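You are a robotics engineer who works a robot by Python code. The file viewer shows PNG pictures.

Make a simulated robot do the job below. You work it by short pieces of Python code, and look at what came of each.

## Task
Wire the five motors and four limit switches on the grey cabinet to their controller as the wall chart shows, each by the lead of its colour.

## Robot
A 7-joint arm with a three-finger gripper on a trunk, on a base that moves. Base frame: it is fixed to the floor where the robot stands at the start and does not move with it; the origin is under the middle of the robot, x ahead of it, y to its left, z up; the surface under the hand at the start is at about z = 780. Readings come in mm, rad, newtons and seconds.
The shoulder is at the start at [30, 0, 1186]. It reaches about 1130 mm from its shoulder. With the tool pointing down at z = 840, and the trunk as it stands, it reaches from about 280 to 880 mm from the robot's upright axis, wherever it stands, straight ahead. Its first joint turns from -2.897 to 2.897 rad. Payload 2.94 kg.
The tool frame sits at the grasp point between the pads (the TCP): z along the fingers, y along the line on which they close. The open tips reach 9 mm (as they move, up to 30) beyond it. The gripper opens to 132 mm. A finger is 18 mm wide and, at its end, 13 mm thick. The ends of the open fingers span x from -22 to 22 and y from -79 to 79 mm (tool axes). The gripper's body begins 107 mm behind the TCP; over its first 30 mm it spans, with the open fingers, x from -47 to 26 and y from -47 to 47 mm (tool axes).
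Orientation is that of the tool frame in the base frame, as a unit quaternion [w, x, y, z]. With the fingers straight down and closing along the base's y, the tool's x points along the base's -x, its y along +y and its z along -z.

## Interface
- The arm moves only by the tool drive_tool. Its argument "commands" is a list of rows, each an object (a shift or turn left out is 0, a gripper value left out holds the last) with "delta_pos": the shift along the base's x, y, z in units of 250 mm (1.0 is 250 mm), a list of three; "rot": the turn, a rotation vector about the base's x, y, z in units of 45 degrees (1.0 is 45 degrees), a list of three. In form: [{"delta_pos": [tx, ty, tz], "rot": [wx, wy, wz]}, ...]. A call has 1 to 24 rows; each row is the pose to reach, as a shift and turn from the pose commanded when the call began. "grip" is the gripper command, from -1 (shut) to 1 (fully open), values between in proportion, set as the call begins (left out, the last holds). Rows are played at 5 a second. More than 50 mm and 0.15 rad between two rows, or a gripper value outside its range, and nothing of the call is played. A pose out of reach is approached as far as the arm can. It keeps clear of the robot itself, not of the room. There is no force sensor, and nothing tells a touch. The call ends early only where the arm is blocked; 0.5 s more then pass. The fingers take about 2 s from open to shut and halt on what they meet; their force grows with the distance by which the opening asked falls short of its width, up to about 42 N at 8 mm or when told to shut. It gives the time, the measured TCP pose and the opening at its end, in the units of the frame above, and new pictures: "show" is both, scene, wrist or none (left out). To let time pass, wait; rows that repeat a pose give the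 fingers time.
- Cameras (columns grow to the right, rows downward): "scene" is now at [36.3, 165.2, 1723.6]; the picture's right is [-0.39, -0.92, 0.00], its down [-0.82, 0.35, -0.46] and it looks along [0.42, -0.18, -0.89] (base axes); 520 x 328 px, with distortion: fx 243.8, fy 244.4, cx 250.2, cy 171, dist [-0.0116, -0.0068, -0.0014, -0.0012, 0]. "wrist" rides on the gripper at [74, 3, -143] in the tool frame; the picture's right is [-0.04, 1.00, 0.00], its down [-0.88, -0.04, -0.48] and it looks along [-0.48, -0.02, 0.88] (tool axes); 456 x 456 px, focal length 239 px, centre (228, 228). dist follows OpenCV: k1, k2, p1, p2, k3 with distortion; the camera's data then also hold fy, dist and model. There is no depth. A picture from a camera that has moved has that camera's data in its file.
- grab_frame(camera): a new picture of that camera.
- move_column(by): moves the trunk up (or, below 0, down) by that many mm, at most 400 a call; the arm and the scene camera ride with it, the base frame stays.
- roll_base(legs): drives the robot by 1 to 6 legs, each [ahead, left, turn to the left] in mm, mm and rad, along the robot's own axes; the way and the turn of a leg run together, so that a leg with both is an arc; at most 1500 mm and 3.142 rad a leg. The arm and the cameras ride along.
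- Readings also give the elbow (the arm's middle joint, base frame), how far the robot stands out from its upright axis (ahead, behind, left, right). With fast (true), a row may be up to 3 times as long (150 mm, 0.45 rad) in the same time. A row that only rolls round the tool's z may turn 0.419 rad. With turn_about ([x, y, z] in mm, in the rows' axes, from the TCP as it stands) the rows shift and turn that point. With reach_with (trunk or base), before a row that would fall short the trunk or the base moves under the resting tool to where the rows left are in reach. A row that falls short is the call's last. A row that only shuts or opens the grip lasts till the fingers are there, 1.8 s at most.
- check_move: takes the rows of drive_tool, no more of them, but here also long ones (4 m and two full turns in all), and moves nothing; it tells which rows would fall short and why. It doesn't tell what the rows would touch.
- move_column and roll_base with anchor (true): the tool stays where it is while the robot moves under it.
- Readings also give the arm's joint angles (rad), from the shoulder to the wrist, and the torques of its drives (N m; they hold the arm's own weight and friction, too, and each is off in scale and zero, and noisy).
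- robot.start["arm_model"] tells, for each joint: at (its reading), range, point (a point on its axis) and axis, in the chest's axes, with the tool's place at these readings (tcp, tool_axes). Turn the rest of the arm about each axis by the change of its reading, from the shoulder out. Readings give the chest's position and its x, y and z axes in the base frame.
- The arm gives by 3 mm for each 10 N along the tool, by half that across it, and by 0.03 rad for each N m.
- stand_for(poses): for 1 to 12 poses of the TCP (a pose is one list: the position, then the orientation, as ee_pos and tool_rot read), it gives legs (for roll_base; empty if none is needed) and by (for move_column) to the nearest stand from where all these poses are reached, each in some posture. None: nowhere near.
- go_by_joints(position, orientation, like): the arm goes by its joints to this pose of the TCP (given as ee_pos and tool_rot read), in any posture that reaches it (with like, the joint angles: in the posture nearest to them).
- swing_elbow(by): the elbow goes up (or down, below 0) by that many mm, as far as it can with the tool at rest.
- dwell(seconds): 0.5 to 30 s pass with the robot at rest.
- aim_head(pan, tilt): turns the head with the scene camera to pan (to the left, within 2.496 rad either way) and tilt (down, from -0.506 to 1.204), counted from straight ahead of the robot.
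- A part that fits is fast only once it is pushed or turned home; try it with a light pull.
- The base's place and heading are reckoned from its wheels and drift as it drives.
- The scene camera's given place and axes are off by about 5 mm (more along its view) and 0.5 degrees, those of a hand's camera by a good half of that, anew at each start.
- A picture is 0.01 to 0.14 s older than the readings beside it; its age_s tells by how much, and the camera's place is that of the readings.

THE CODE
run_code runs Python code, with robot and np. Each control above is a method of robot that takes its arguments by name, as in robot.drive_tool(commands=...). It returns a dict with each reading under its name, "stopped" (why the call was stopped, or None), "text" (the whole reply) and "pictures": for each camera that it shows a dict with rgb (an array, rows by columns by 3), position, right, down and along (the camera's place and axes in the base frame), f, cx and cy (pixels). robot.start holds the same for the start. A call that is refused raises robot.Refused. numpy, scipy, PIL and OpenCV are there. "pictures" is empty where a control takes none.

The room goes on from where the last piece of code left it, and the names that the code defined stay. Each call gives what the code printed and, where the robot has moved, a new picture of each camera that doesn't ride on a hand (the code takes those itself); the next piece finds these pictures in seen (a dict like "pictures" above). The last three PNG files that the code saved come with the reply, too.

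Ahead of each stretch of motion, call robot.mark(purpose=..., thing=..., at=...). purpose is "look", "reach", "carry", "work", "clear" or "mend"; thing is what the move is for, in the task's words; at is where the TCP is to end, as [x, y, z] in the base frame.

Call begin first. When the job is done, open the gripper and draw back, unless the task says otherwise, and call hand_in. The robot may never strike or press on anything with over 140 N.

Request:
begin()

```text
The code runs in /workdir/runs/start0.
time: 0.0
ee_pos: [492.7, -77.1, 1059.1]
tool_rot: [-0.001, 0.0, 1.0, 0.0]
grip_width: 132.2
joint angles: [0.168, 0.024, 0.438, 1.892, 0.0, 0.785, -0.168]
joint torques: [-1.31, -19.85, -19.65, -9.78, 0.1, 0.21, -0.04]
elbow: [168.7, -24.7, 1590.5]
trunk travel left (down, up): [-250.0, 290.0]
robot x, y, heading: [3.5, -3.6, 0.001]
stands out: [550.0, 270.0, 274.0, 270.0]
chest position: [4.6, 1.1, 1185.7]
chest axes: [[1.0, 0.0, -0.0036], [0.0, 1.0, -0.0004], [0.0036, 0.0004, 1.0]]
head pan, tilt: [-0.401, 1.091]
at 0 s; pictures: scene
```

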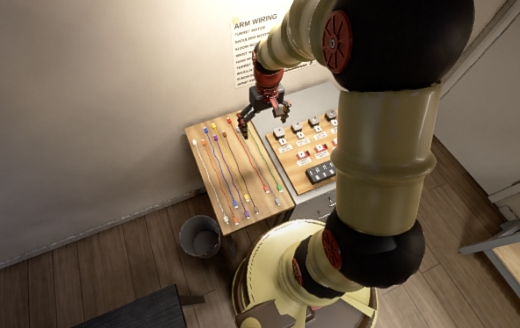

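```python
import json
from PIL import Image
print({k:(v if k not in('pictures',) else None) for k,v in robot.start.items()})
def save(p,name,scale=1,crop=None):
    im=Image.fromarray(p['rgb'])
    if crop: im=im.crop(crop)
    if scale!=1: im=im.resize((int(im.width*scale),int(im.height*scale)),Image.LANCZOS)
    im.save(name)
s=robot.grab_frame(camera='scene')
w=robot.grab_frame(camera='wrist')
print(s['text']);print(w['text'])
ps=s['pictures']['scene'];pw=w['pictures']['wrist']
print({k:v for k,v in ps.items() if k!='rgb'})
print({k:v for k,v in pw.items() if k!='rgb'})
save(ps,'s.png',3);save(pw,'w.png',2)
```

```text
{'stopped': None, 'text': 'time: 0.0\nee_pos: [492.7, -77.1, 1059.1]\ntool_rot: [-0.001, 0.0, 1.0, 0.0]\ngrip_width: 132.2\njoint angles: [0.168, 0.024, 0.438, 1.892, 0.0, 0.785, -0.168]\njoint torques: [-1.31, -19.85, -19.65, -9.78, 0.1, 0.21, -0.04]\nelbow: [168.7, -24.7, 1590.5]\ntrunk travel left (down, up): [-250.0, 290.0]\nrobot x, y, heading: [3.5, -3.6, 0.001]\nstands out: [550.0, 270.0, 274.0, 270.0]\nchest position: [4.6, 1.1, 1185.7]\nchest axes: [[1.0, 0.0, -0.0036], [0.0, 1.0, -0.0004], [0.0036, 0.0004, 1.0]]\nhead pan, tilt: [-0.401, 1.091]', 'time': 0.0, 'ee_pos': [492.7, -77.1, 1059.1], 'tool_rot': [-0.001, 0.0, 1.0, 0.0], 'grip_width': 132.2, 'joint angles': [0.168, 0.024, 0.438, 1.892, 0.0, 0.785, -0.168], 'joint torques': [-1.31, -19.85, -19.65, -9.78, 0.1, 0.21, -0.04], 'elbow': [168.7, -24.7, 1590.5], 'trunk travel left (down, up)': [-250.0, 290.0], 'robot x, y, heading': [3.5, -3.6, 0.001], 'stands out': [550.0, 270.0, 274.0, 270.0], 'chest position': [4.6, 1.1, 1185.7], 'chest axes': [[1.0, 0.0, -0.0036], [0.0, 1.0, -0.0004], [0.0036, 0.0004, 1.0]], 'head pan, tilt': [-0.401, 1.091], 'pictures': None, 'arm_model': {'at': [0.1679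, 0.02374, 0.43738, 1.89176, 0.00052, 0.78627, -0.16842], 'range': [[-2.86234, 2.86234], [-1.46608, 2.05949], [-0.45379, 1.65806], [0.03491, 2.56563], [-2.86234, 2.86234], [-2.00713, 2.00713], [-3.00197, 3.00197]], 'point': [[26.4, -0.4, -176.8], [25.7, -0.5, 1.2], [30.2, -1.5, 224.7], [164.3, -24.4, 407.0], [285.8, -44.9, 343.8], [482.9, -78.1, 146.6], [483.3, -78.1, 76.7]], 'axis': [[0.0036, 0.0004, -1.0], [0.1671, 0.9859, 0.001], [0.1671, 0.9859, 0.001], [0.1671, 0.9859, 0.001], [0.702, -0.1183, -0.7023], [0.1675, 0.9859, 0.0014], [0.0062, 0.0003, -1.0]], 'slides': [False, False, False, False, False, False, False], 'tcp': [484.5, -78.0, -121.3], 'tool_axes': [[-1.0, -0.0001, -0.0062], [-0.0001, 1.0, 0.0003], [0.0062, 0.0003, -1.0]]}}
taken
taken
{'position': array([  36.3,  165.2, 1723.6]), 'right': array([-0.3909, -0.9205,  0.0018]), 'down': array([-0.8185,  0.3467, -0.4582]), 'along': array([ 0.4211, -0.1805, -0.8889]), 'f': 243.8, 'cx': 250.2, 'cy': 171.0, 'fy': 244.4, 'dist': array([-0.0116, -0.0068, -0.0014, -0.0012,  0.    ]), 'model': 'radial', 'age_s': 0.076}
{'position': array([ 418.8,  -72.2, 1201.5]), 'right': array([ 4.43e-02,  9.99e-01, -7.00e-04]), 'down': array([ 0.8792, -0.0387,  0.475 ]), 'along': array([ 0.4746, -0.0217, -0.88  ]), 'f': 239.1, 'cx': 228.0, 'cy': 228.0, 'age_s': 0.083}
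at 0 s; pictures: s.png, w.png
```

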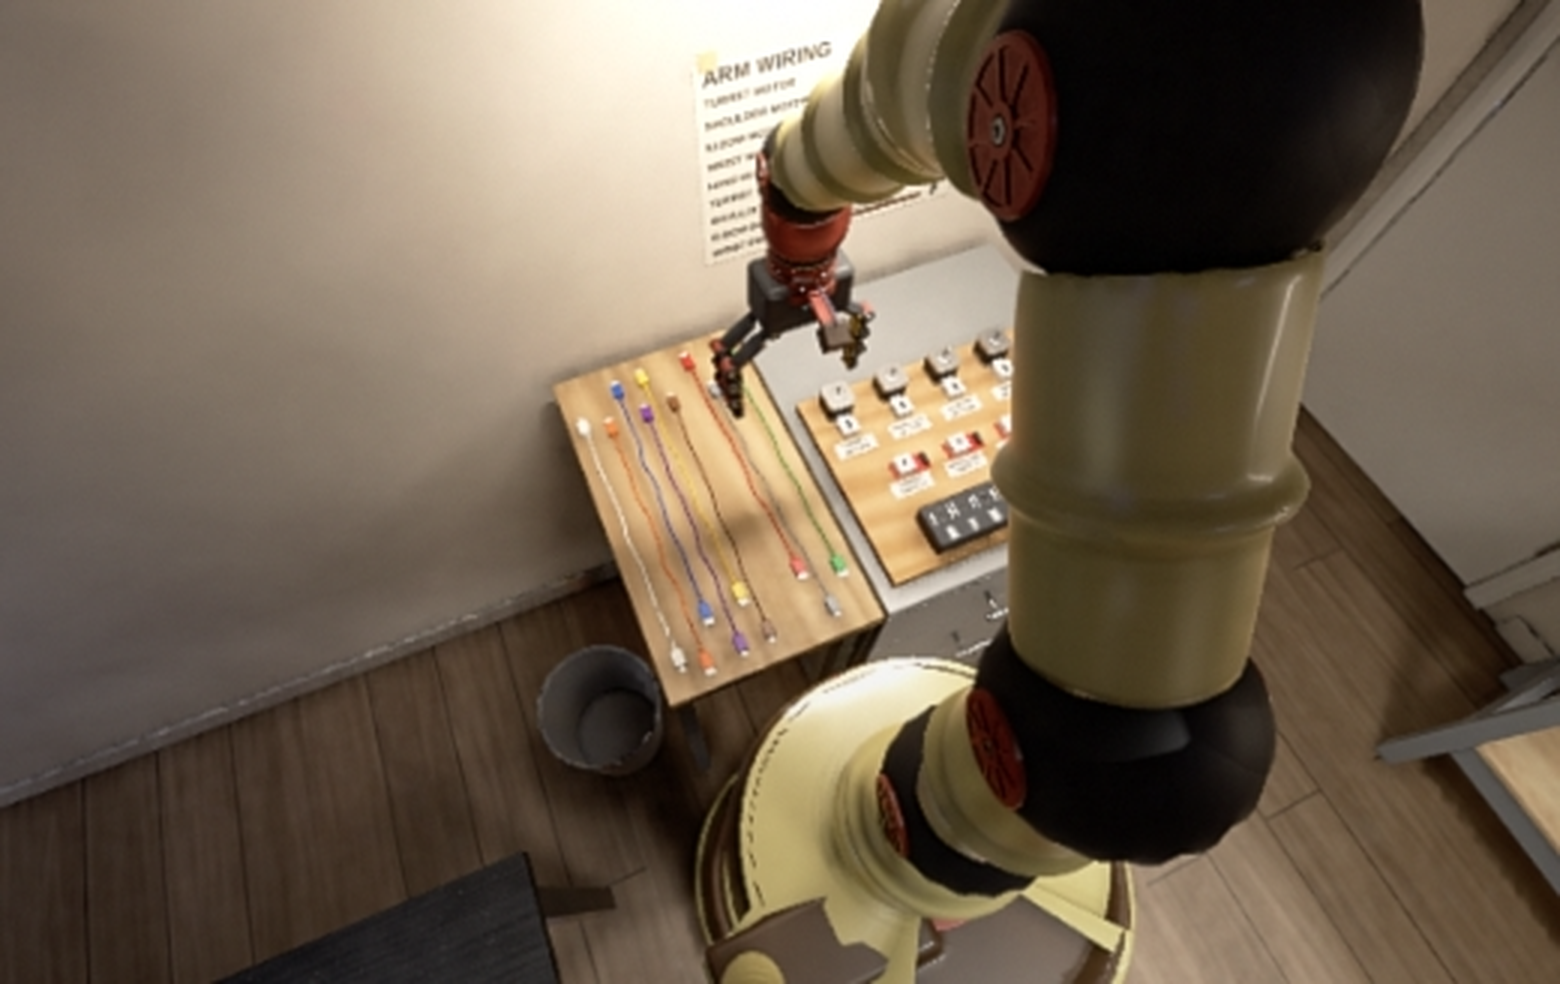

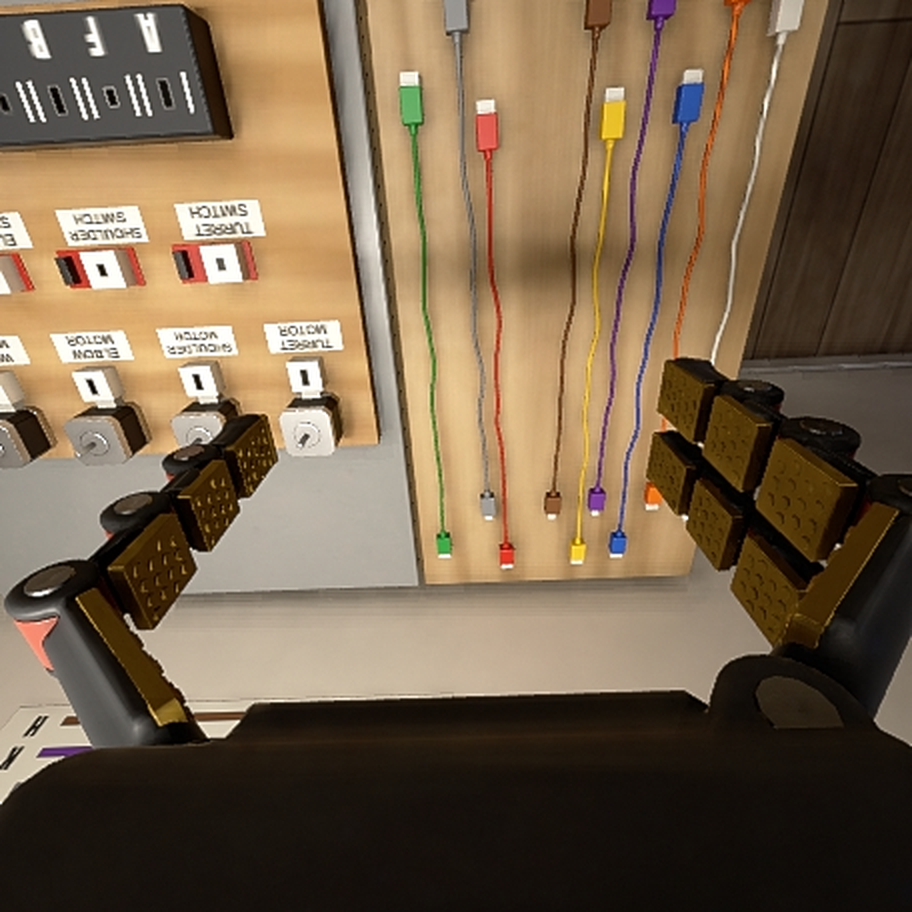

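```python
import cv2
from scipy.spatial.transform import Rotation as Rot
np.set_printoptions(precision=2,suppress=True,linewidth=160)
def Kd(p):
    K=np.array([[p['f'],0,p['cx']],[0,p.get('fy',p['f']),p['cy']],[0,0,1.]])
    return K,np.array(p.get('dist',np.zeros(5)),float)
def Rc(p): return np.array([p['right'],p['down'],p['along']],float)
def ray(p,u,v):
    K,d=Kd(p)
    x=cv2.undistortPoints(np.array([[[u,v]]],float),K,d)[0,0]
    r=Rc(p).T@np.array([x[0],x[1],1.]);return r/np.linalg.norm(r)
def onz(p,u,v,z):
    r=ray(p,u,v);o=np.array(p['position']);return o+r*(z-o[2])/r[2]
def proj(p,X):
    K,d=Kd(p);X=np.atleast_2d(np.array(X,float))
    c=(X-p['position'])@Rc(p).T
    return cv2.projectPoints(c,np.zeros(3),np.zeros(3),K,d)[0][:,0]
def tri(obs):
    A=np.zeros((3,3));b=np.zeros(3)
    for p,u,v in obs:
        r=ray(p,u,v);M=np.eye(3)-np.outer(r,r);A+=M;b+=M@p['position']
    X=np.linalg.solve(A,b)
    return X,[np.round(proj(p,X)[0]-[u,v],1) for p,u,v in obs]
ps0,pw0=ps,pw
pairs={'green n':((838,563),(411,105)),'red n':((797,567),(487,132)),'yel n':((738,592),(613,121)),'blue n':((705,611),(688,103)),
'red f':((688,362),(506,553)),'yel f':((642,379),(578,549)),'blue f':((617,390),(618,543)),'brown f':((673,403),(553,502)),
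'turret m':((849,426),(305,377)),'shoulder m':((902,405),(198,381)),'turret sw':((907,462),(221,264)),'sh sw':((960,442),(103,270)),
'board far corner':((796,405),(379,444)),'table far l':((553,386),(690,577))}
for k,(a,b) in pairs.items():
    print(k,tri([(ps,a[0]/3-.33,a[1]/3-.33),(pw,b[0]/2-.25,b[1]/2-.25)]))
for n,uv in {'table nl':(672,705),'table nr':(886,615),'table fl':(553,386),'board nl':(895,586)}.items(): print(n,onz(ps,uv[0]/3,uv[1]/3,780))
im=Image.fromarray(pw['rgb']).rotate(180).crop((0,150,456,456)).resize((1596,1071),Image.LANCZOS);im.save('w.png')
save(ps,'s.png',8,(170,90,350,240))
```

```text
green n (array([ 360.11, -102.52,  794.87]), [array([-0.3,  0. ]), array([-0.8, -0.4])])
red n (array([377.89, -49.34, 791.46]), [array([-0.1, -0. ]), array([-0.3, -0.2])])
yel n (array([375.51,  39.74, 792.  ]), [array([-0.1, -0. ]), array([-0.2, -0.1])])
blue n (array([367.56,  90.78, 792.1 ]), [array([-0., -0.]), array([-0.1, -0.1])])
red f (array([759.15, -34.54, 799.72]), [array([0.1, 0.7]), array([-0.1,  1.5])])
yel f (array([758.26,  43.15, 797.49]), [array([0.1, 0.5]), array([-0. ,  1.2])])
blue f (array([753.63,  85.82, 796.25]), [array([0.2, 0.7]), array([0. , 1.5])])
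brown f (array([696.57,  13.66, 797.06]), [array([0.2, 0.5]), array([0.2, 1.3])])
turret m (array([ 544.13, -207.09,  818.02]), [array([-0.5,  0.1]), array([-1.3, -0.2])])
shoulder m (array([ 544.36, -296.78,  819.9 ]), [array([-0.4,  0.4]), array([-1.3,  0.6])])
turret sw (array([ 454.28, -254.53,  818.48]), [array([-0.8,  0.5]), array([-2.7,  0.2])])
sh sw (array([ 455.81, -347.25,  812.96]), [array([-0.4,  0.5]), array([-1.8,  0.8])])
board far corner (array([ 606.42, -150.15,  823.3 ]), [array([-0.2, -0.1]), array([-0.4, -0.3])])
table far l (array([809.15, 175.55, 788.81]), [array([0. , 0.2]), array([-0. ,  0.3])])
table nl [268.52 174.02 780.  ]
table nr [ 268.63 -134.88  780.  ]
table fl [814.81 174.63 780.  ]
board nl [ 301.06 -166.02  780.  ]
at 0 s; pictures: w.png, s.png
```

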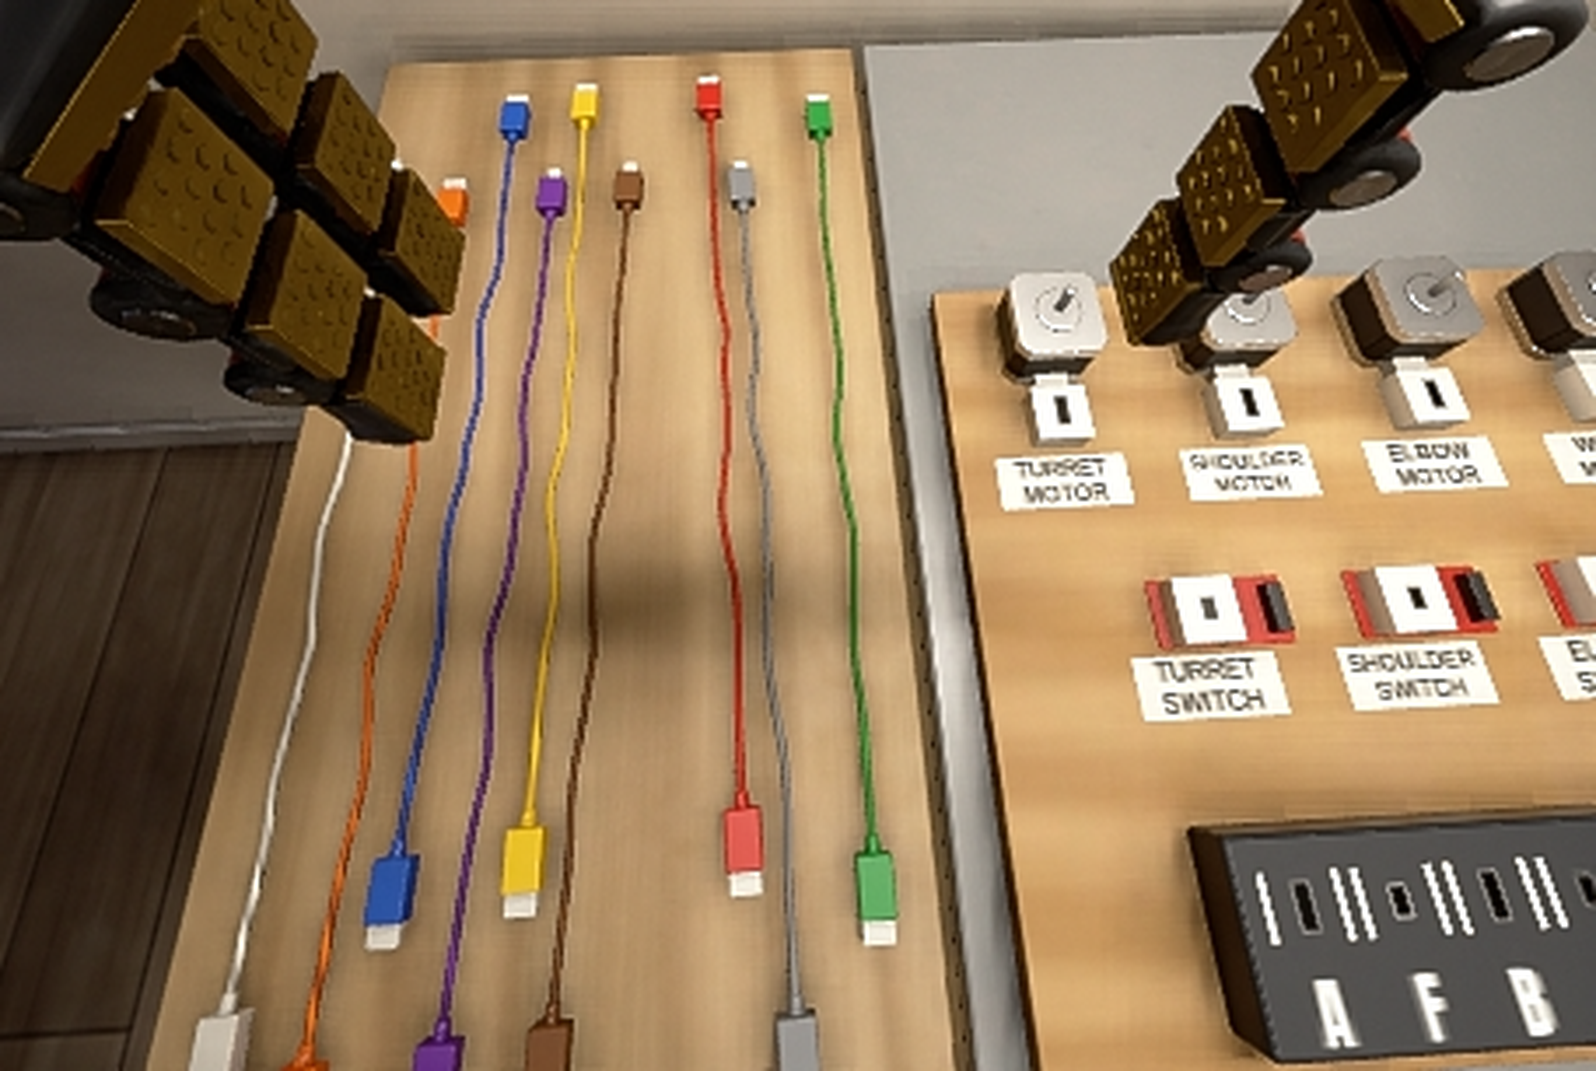

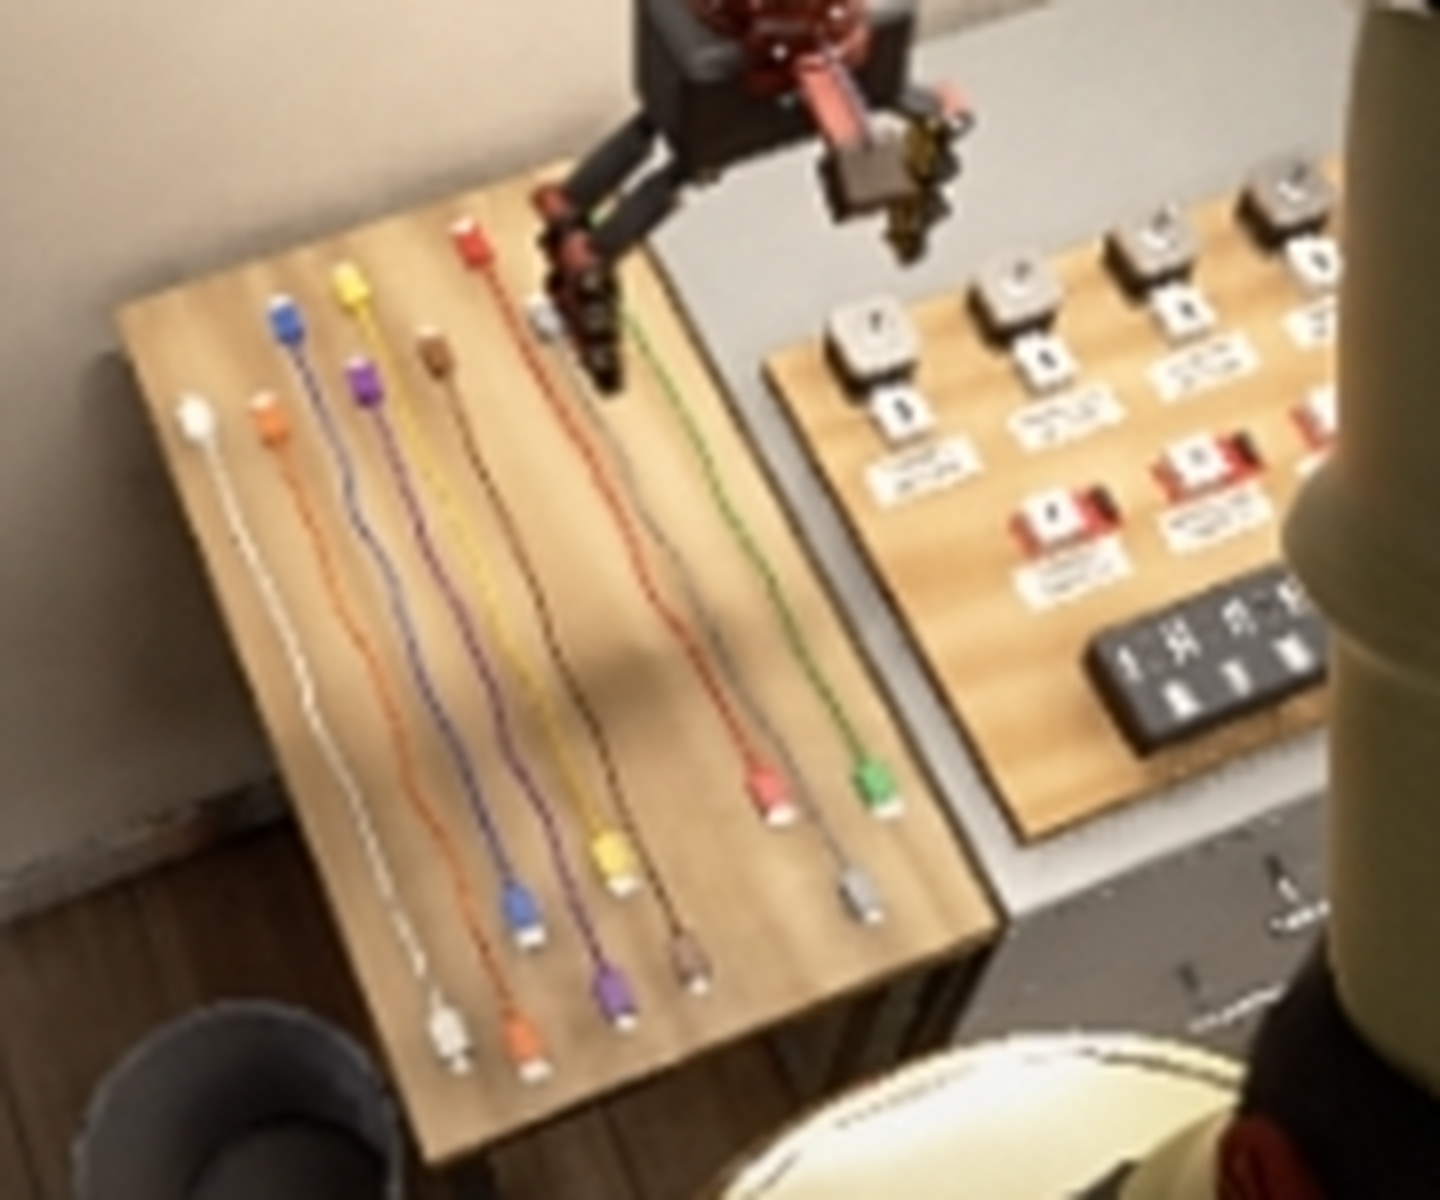

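```python
def onx(p,u,v,x):
    r=ray(p,u,v);o=np.array(p['position']);return o+r*(x-o[0])/r[0]
for X in (820,850):
    print(X,onx(ps0,695/3,55/3,X),onx(ps0,707/3,264/3,X),onx(pw0,10,353,X))
print('wall foot',onz(ps0,300/3,690/3,0),onz(ps0,100/3,770/3,0))
AM=robot.start['arm_model']
def Q2R(q): return Rot.from_quat([q[1],q[2],q[3],q[0]])
def R2Q(R): q=R.as_quat(); return [q[3],q[0],q[1],q[2]]
def fk(q,chest=None,full=False):
    R=np.eye(3);t=np.zeros(3);pts=[]
    for i in range(7):
        a=np.array(AM['axis'][i]);a/=np.linalg.norm(a);p=np.array(AM['point'][i])
        pts.append(R@p+t)
        Ri=Rot.from_rotvec(a*(q[i]-AM['at'][i])).as_matrix()
        t=R@(p-Ri@p)+t;R=R@Ri
    P=R@np.array(AM['tcp'])+t;T=R@np.array(AM['tool_axes']).T
    if chest is None: chest=(np.array(last['chest position']),np.array(last['chest axes']).T)
    c,C=chest
    if full: return C@P+c,C@T,[C@p+c for p in pts]
    return C@P+c,C@T
last=robot.start
print(fk(last['joint angles']))
R0=Rot.from_quat([0,1,0,0])
def ori(yaw,tilt):
    # tilt: fingers swing toward the heading 'yaw' (camera low side for tilt>0)
    return Rot.from_euler('z',yaw,degrees=True)*Rot.from_euler('y',-tilt,degrees=True)*R0
print(ori(0,35).as_matrix())
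cmdP=np.array(last['ee_pos'],float);cmdR=Q2R(last['tool_rot'])
def rows_for(poses,P0=None,R0_=None):
    P0=cmdP if P0 is None else P0;R0_=cmdR if R0_ is None else R0_
    return [{'delta_pos':((np.array(P)-P0)/250).tolist(),'rot':((R*R0_.inv()).as_rotvec()/(np.pi/4)).tolist()} for P,R in poses]
def interp(wps,step=45,astep=0.135,P0=None,R0_=None):
    P=cmdP if P0 is None else P0;R=cmdR if R0_ is None else R0_;out=[]
    for P1,R1 in wps:
        P1=np.array(P1,float);dr=(R1*R.inv()).as_rotvec()
        n=max(1,int(np.ceil(max(np.linalg.norm(P1-P)/step,np.linalg.norm(dr)/astep))))
        for k in range(1,n+1): out.append((P+(P1-P)*k/n,Rot.from_rotvec(dr*k/n)*R))
        P,R=P1,R1
    return out
log=[];shots=[]
def play(poses,grip=None,show='wrist',verbose=True):
    global cmdP,cmdR,last
    r=None
    for i in range(0,len(poses),24):
        ch=poses[i:i+24];kw={}
        if grip is not None and i==0: kw['grip']=grip
        if show and i+24>=len(poses): kw['show']=show
        r=robot.drive_tool(commands=rows_for(ch),**kw)
        last=r;cmdP,cmdR=np.array(ch[-1][0],float),ch[-1][1]
        log.append({k:v for k,v in r.items() if k!='pictures'})
        if r['stopped']:
            print('STOPPED',r['text']);cmdP=np.array(r['ee_pos'],float);cmdR=Q2R(r['tool_rot']);break
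    if verbose:
        print('t',r['time'],'pos',r['ee_pos'],'err',np.array(r['ee_pos'])-cmdP,'rot err deg',np.degrees((Q2R(r['tool_rot'])*cmdR.inv()).as_rotvec()),'grip',r['grip_width'],'q',r['joint angles'])
    if 'wrist' in r['pictures']: keep(r['pictures']['wrist'])
    return r
def keep(p):
    p=dict(p);p['P']=np.array(last['ee_pos'],float);p['R']=Q2R(last['tool_rot']);p['q']=last['joint angles'];p['grip']=last['grip_width'];p['cmdP']=cmdP.copy();p['cmdR']=cmdR
    p['chest']=(np.array(last['chest position']),np.array(last['chest axes']).T)
    shots.append(p);return p
keep(pw0)
def check(wps):
    r=robot.check_move(commands=rows_for(wps));print(r['text']);return r
check([((560,-330,1090),ori(0,45))])
```

```text
820 [ 820.   -101.51 1233.94] [820.   -98.97 927.83] [ 820.   -499.85  918.26]
850 [ 850.   -111.72 1215.2 ] [ 850.   -109.08  897.37] [ 850.   -531.82  897.08]
wall foot [834.58 980.46  -0.  ] [ 823.2  1431.09    0.  ]
(array([ 488.6 ,  -77.09, 1062.2 ]), array([[-1.,  0.,  0.],
       [ 0.,  1., -0.],
       [-0., -0., -1.]]))
[[-0.82  0.    0.57]
 [ 0.    1.    0.  ]
 [-0.57  0.   -0.82]]
every row is in reach
at 0 s; pictures: scene
```

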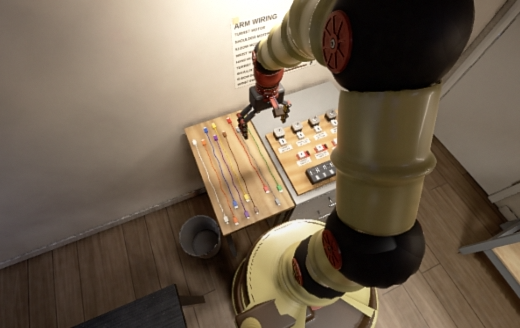

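```python
robot.mark(purpose='look',thing='wall chart',at=[600,-320,1110])
r=play(interp([((600,-320,1110),ori(0,42))]))
def show(p,name='w.png',scale=3,crop=None,rot=180):
    im=Image.fromarray(p['rgb'])
    if crop: im=im.crop(crop)
    im=im.resize((int(im.width*scale),int(im.height*scale)),Image.LANCZOS).rotate(rot,expand=True);im.save(name)
show(shots[-1])
```

```text
t 2.8 pos [597.5, -320.9, 1110.9] err [-2.5 -0.9  0.9] rot err deg [-0.07 -0.09 -0.15] grip 132.2 q [0.693, -0.066, 0.77, 1.588, 1.11, 0.497, -1.606]
at 3 s; pictures: scene, w.png
```

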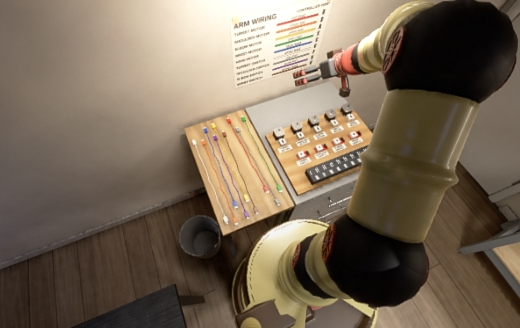

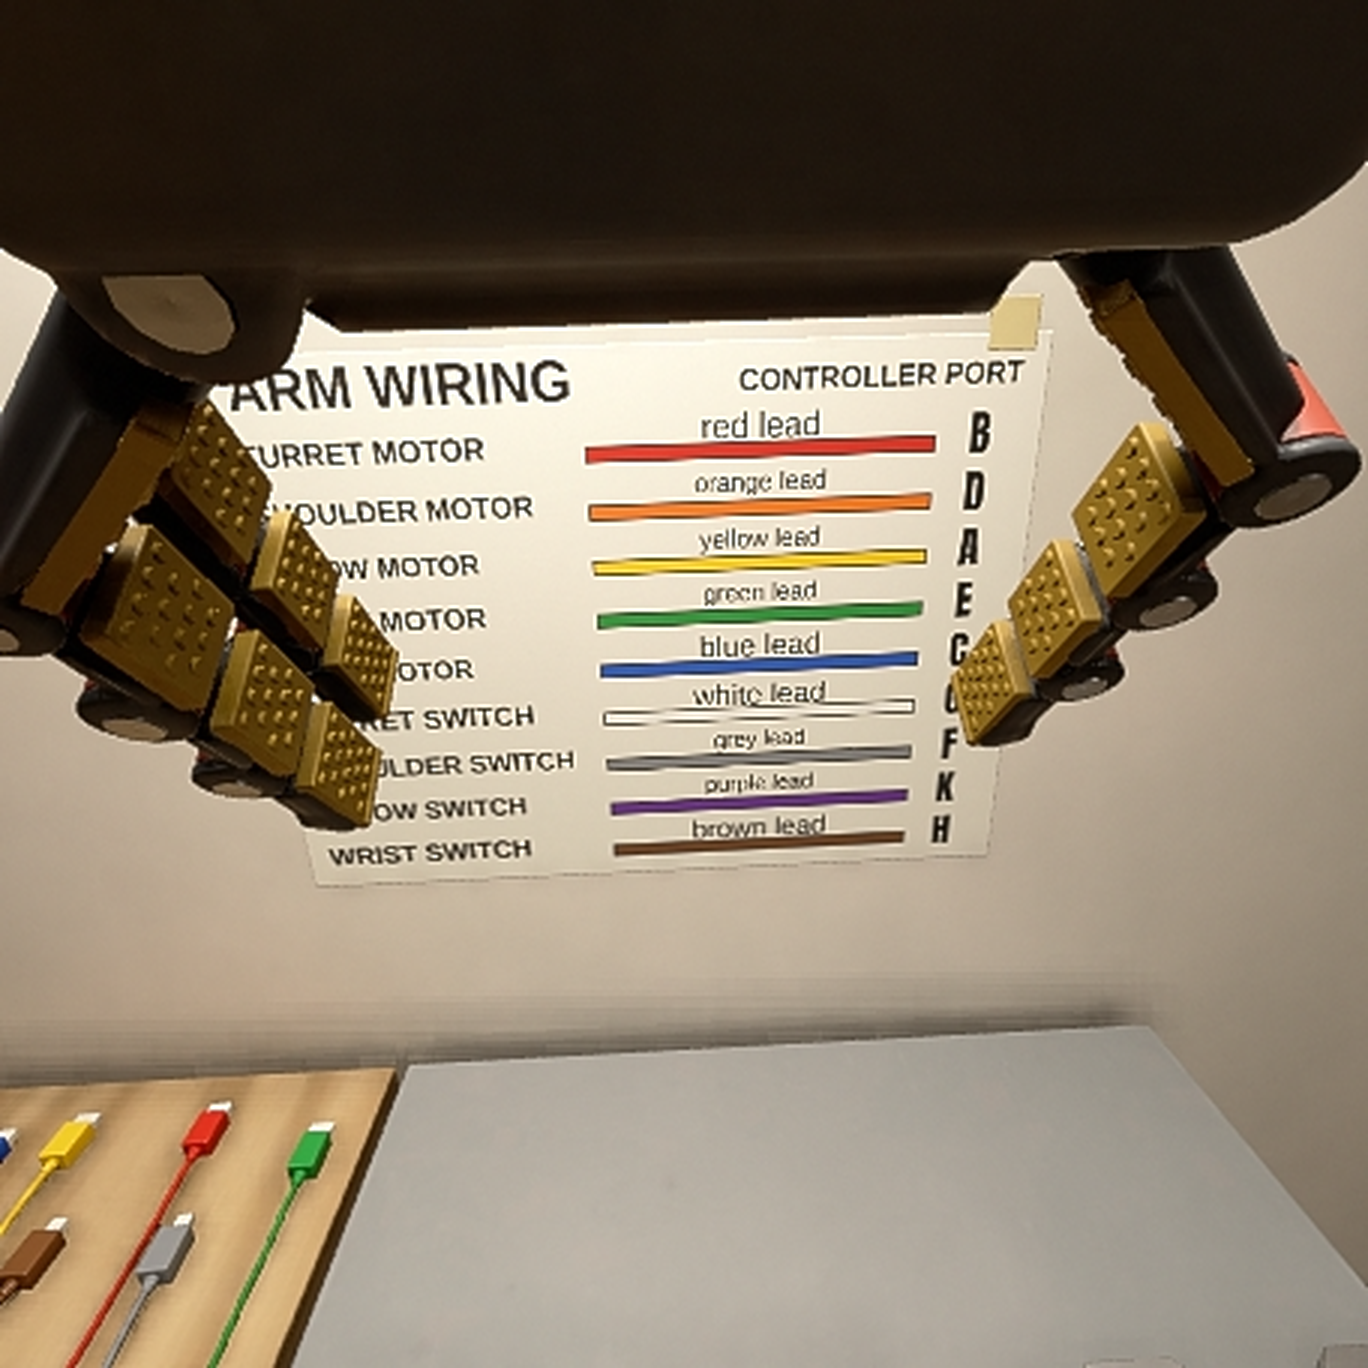

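```python
ps1=seen['scene']
# average several frames to cut grain
fr=[robot.grab_frame(camera='scene')['pictures']['scene']['rgb'].astype(float) for _ in range(6)]
ps1=dict(ps1);ps1['rgb']=np.mean(fr,0).astype(np.uint8)
save(ps1,'s1.png',10,(225,0,345,95))
save(ps1,'s2.png',9,(235,75,395,215))
show(shots[-1],'w.png',10,(105,160,175,330))
```

```text
at 3 s; pictures: s1.png, s2.png, w.png
```

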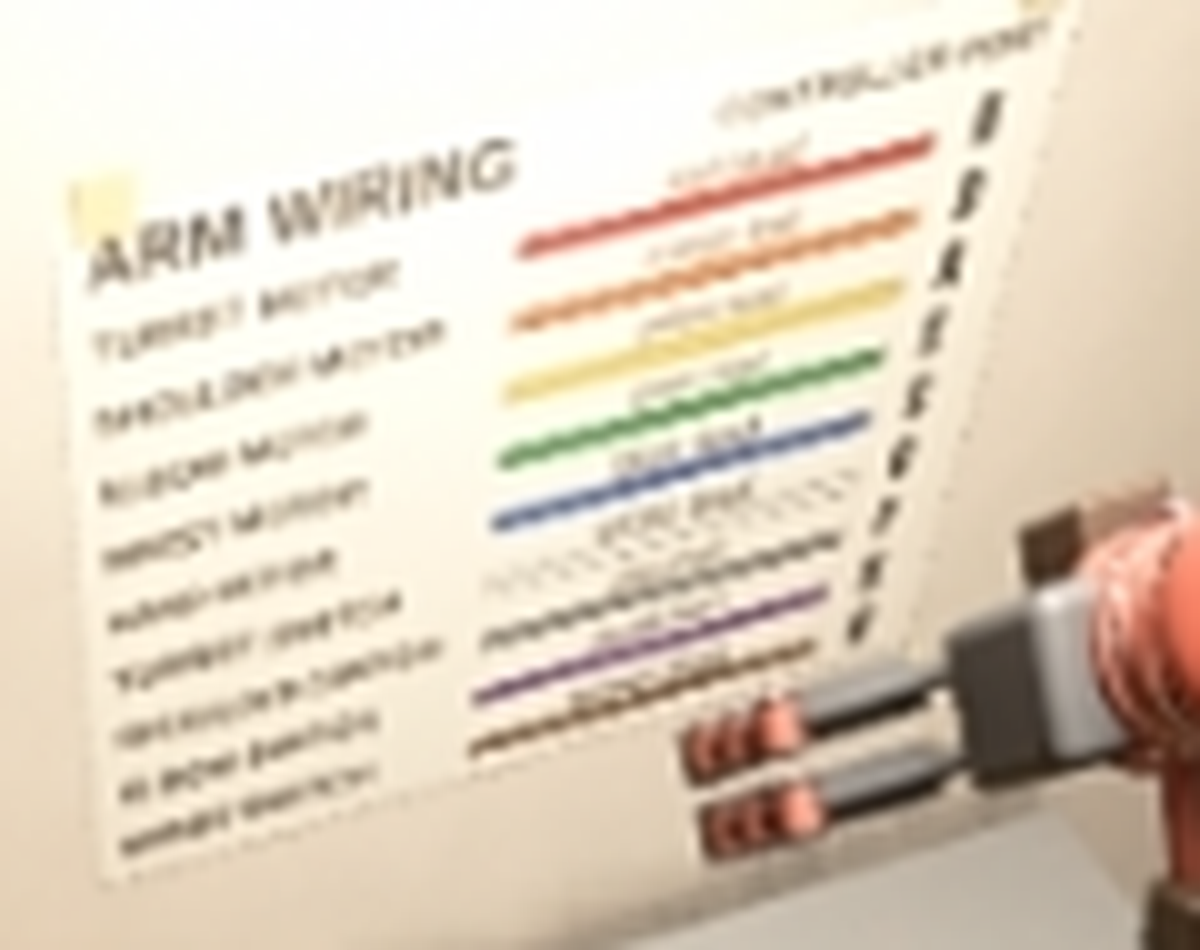

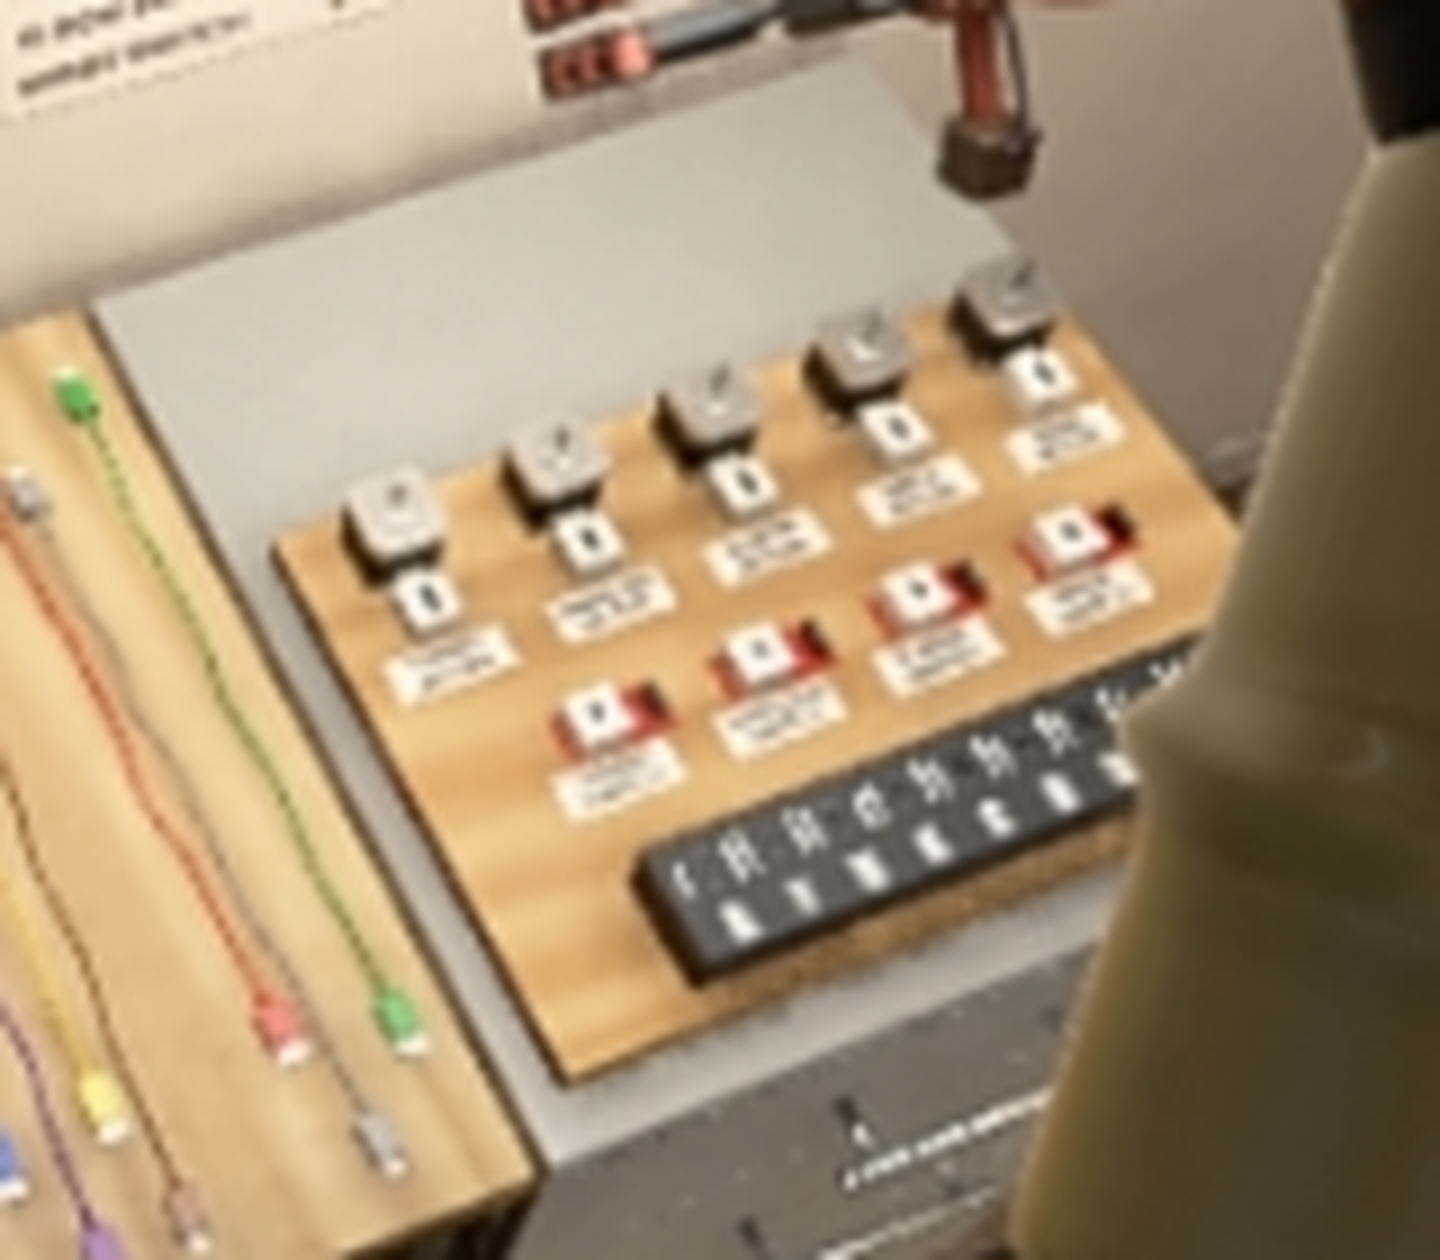

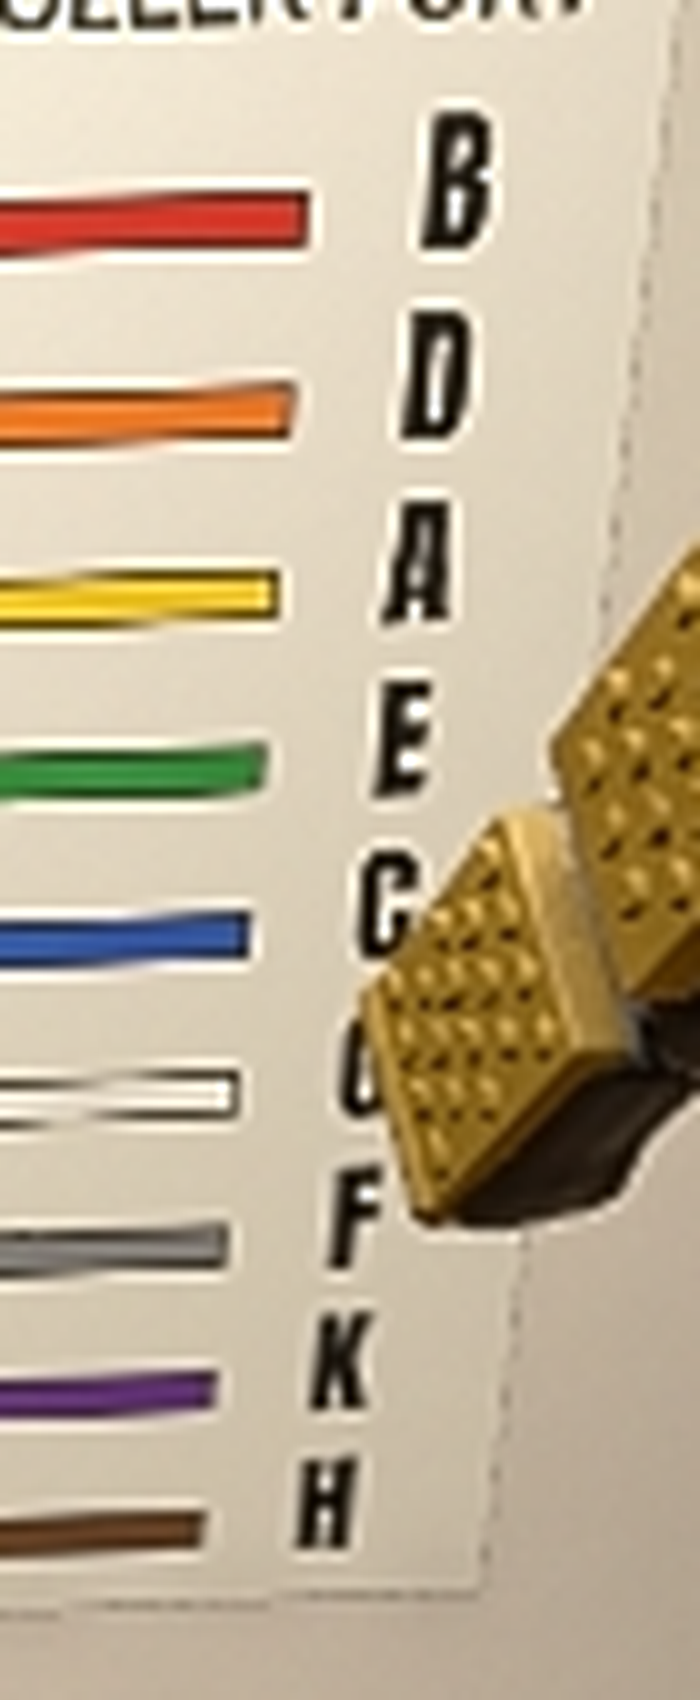

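```python
robot.mark(purpose='look',thing='sockets of the controller, motors and switches',at=[470,-430,920])
r=play(interp([((470,-430,920),ori(0,-18))]),grip=-0.58)
show(shots[-1])
```

```text
t 4.9 pos [468.5, -428.9, 921.9] err [-1.5  1.1  1.9] rot err deg [ 0.23 -0.17 -0.04] grip 27.6 q [0.691, 0.632, 0.417, 1.304, -0.225, 1.038, -0.557]
at 5 s; pictures: scene, w.png
```

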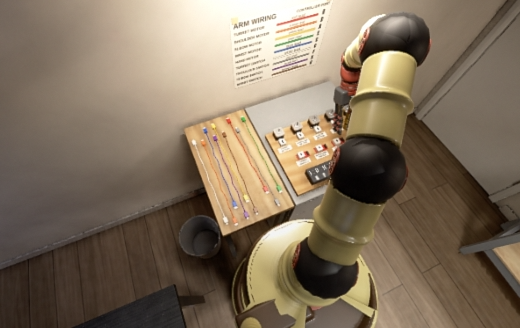

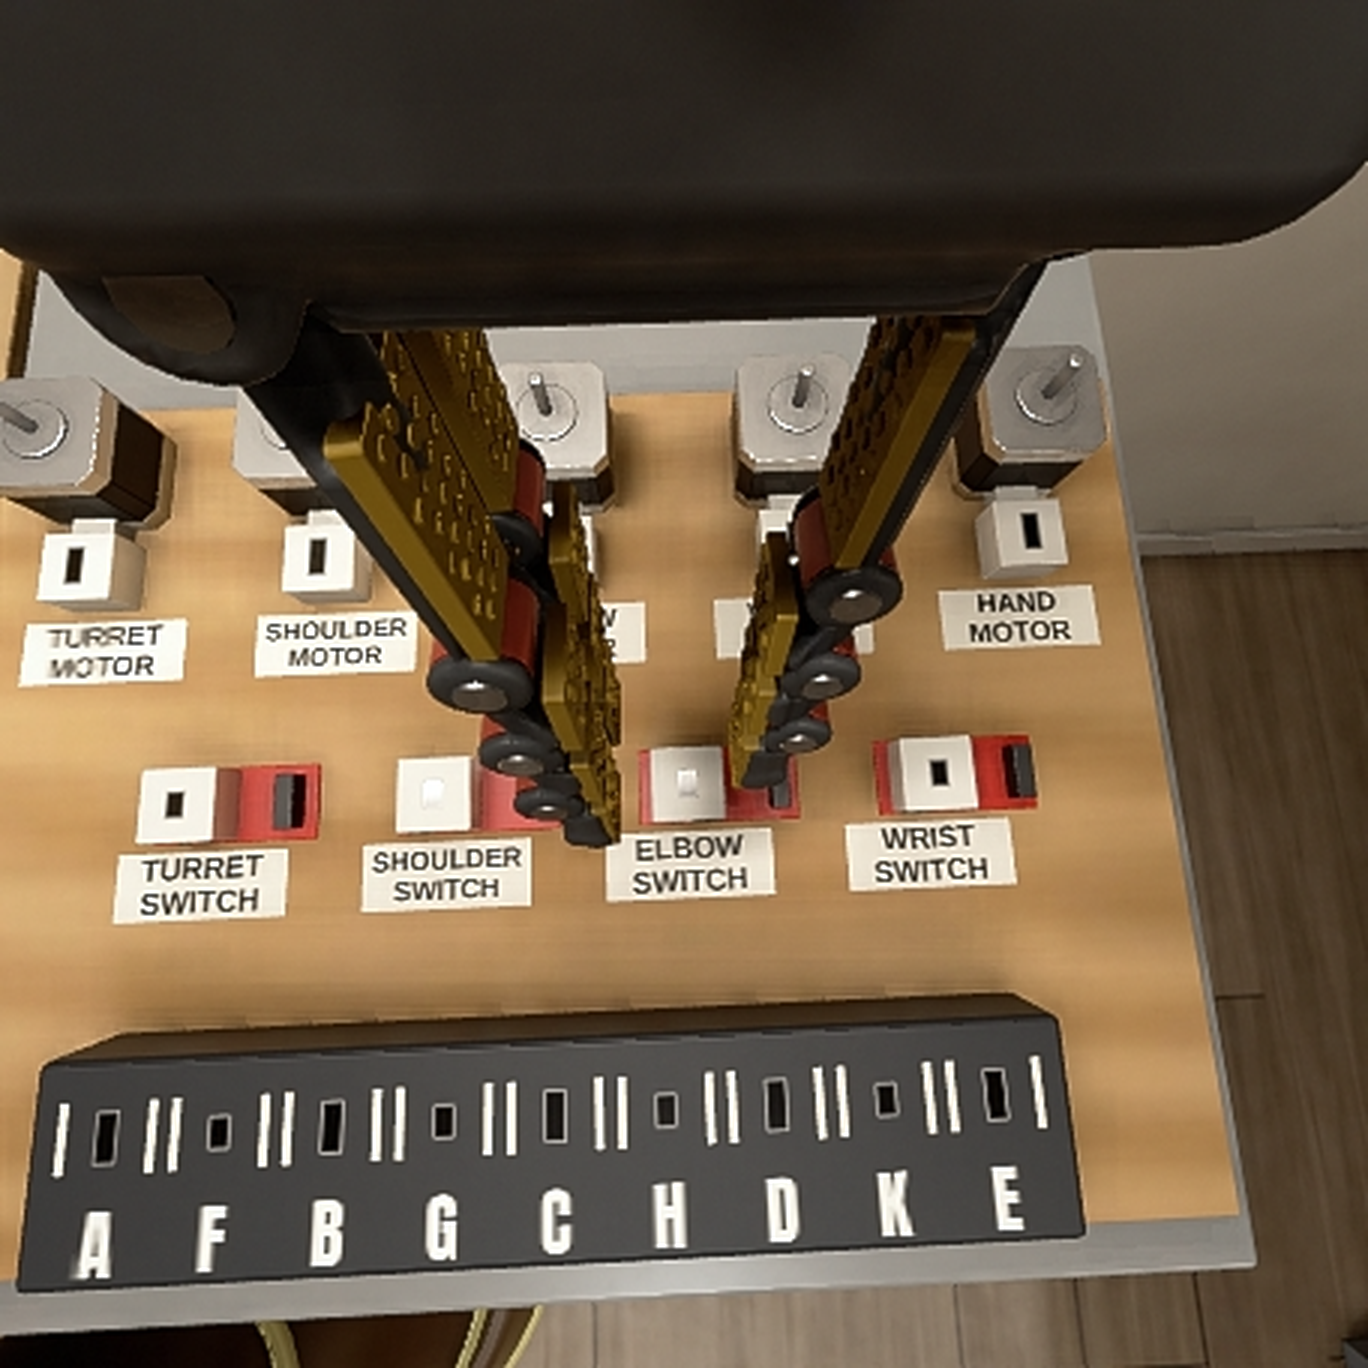

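```python
from PIL import ImageDraw
def avg(n=4,cam='wrist'):
    fr=[robot.grab_frame(camera=cam)['pictures'][cam] for _ in range(n)]
    p=dict(fr[-1]);p['rgb']=np.mean([f['rgb'].astype(float) for f in fr],0).round().astype(np.uint8);return p
shots[-1]['rgb']=avg()['rgb']
def zoom(p,box,name,scale=8,lines=(),pts=(),gamma=1.0,tick=10,ret=False):
    # unrotated crop with pixel ticks (pixel centres at integers)
    x0,y0,x1,y1=[int(round(b)) for b in box]
    a=(255*(p['rgb']/255.)**gamma).astype(np.uint8)
    im=Image.fromarray(a).crop((x0,y0,x1,y1)).resize(((x1-x0)*scale,(y1-y0)*scale),Image.BICUBIC)
    d=ImageDraw.Draw(im)
    T=lambda u,v:((u-x0+.5)*scale,(v-y0+.5)*scale)
    for u in range((x0//tick+1)*tick,x1,tick):
        X=T(u,0)[0];d.line([(X,0),(X,8)],fill=(0,255,255));d.text((X+2,8),str(u),fill=(0,255,255))
    for v in range((y0//tick+1)*tick,y1,tick):
        Y=T(0,v)[1];d.line([(0,Y),(8,Y)],fill=(0,255,255));d.text((10,Y-5),str(v),fill=(0,255,255))
    for L in lines:
        col=(0,255,0)
        if isinstance(L,tuple): L,col=L
        d.line([T(*q) for q in L],fill=col,width=1)
    for q in pts:
        X,Y=T(*q);d.ellipse([X-3,Y-3,X+3,Y+3],outline=(255,0,255))
    if ret: return im
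    im.save(name)
p=shots[-1]
for s_ in shots:
    print(s_['R'].inv().apply(s_['position']-s_['P']),(s_['R'].inv().apply(Rc(s_))).round(4).tolist())
zoom(p,(170,160,310,310),'a.png',9,gamma=0.6)
zoom(shots[0],(190,20,370,90),'b.png',9)
zoom(shots[1],(330,0,456,100),'c.png',12)
```

```text
[  74.18    4.9  -142.25] [[-0.0443, 0.999, 0.0006], [-0.8782, -0.0387, -0.4768], [-0.4764, -0.0217, 0.879]]
[  75.12    2.95 -140.63] [[-0.0425, 0.9992, -0.001], [-0.8788, -0.0379, -0.4757], [-0.4753, -0.0194, 0.8796]]
[  73.46    3.7  -141.17] [[-0.0408, 0.9992, 0.0024], [-0.878, -0.0347, -0.4774], [-0.477, -0.0216, 0.8787]]
at 5 s; pictures: a.png, b.png, c.png
```

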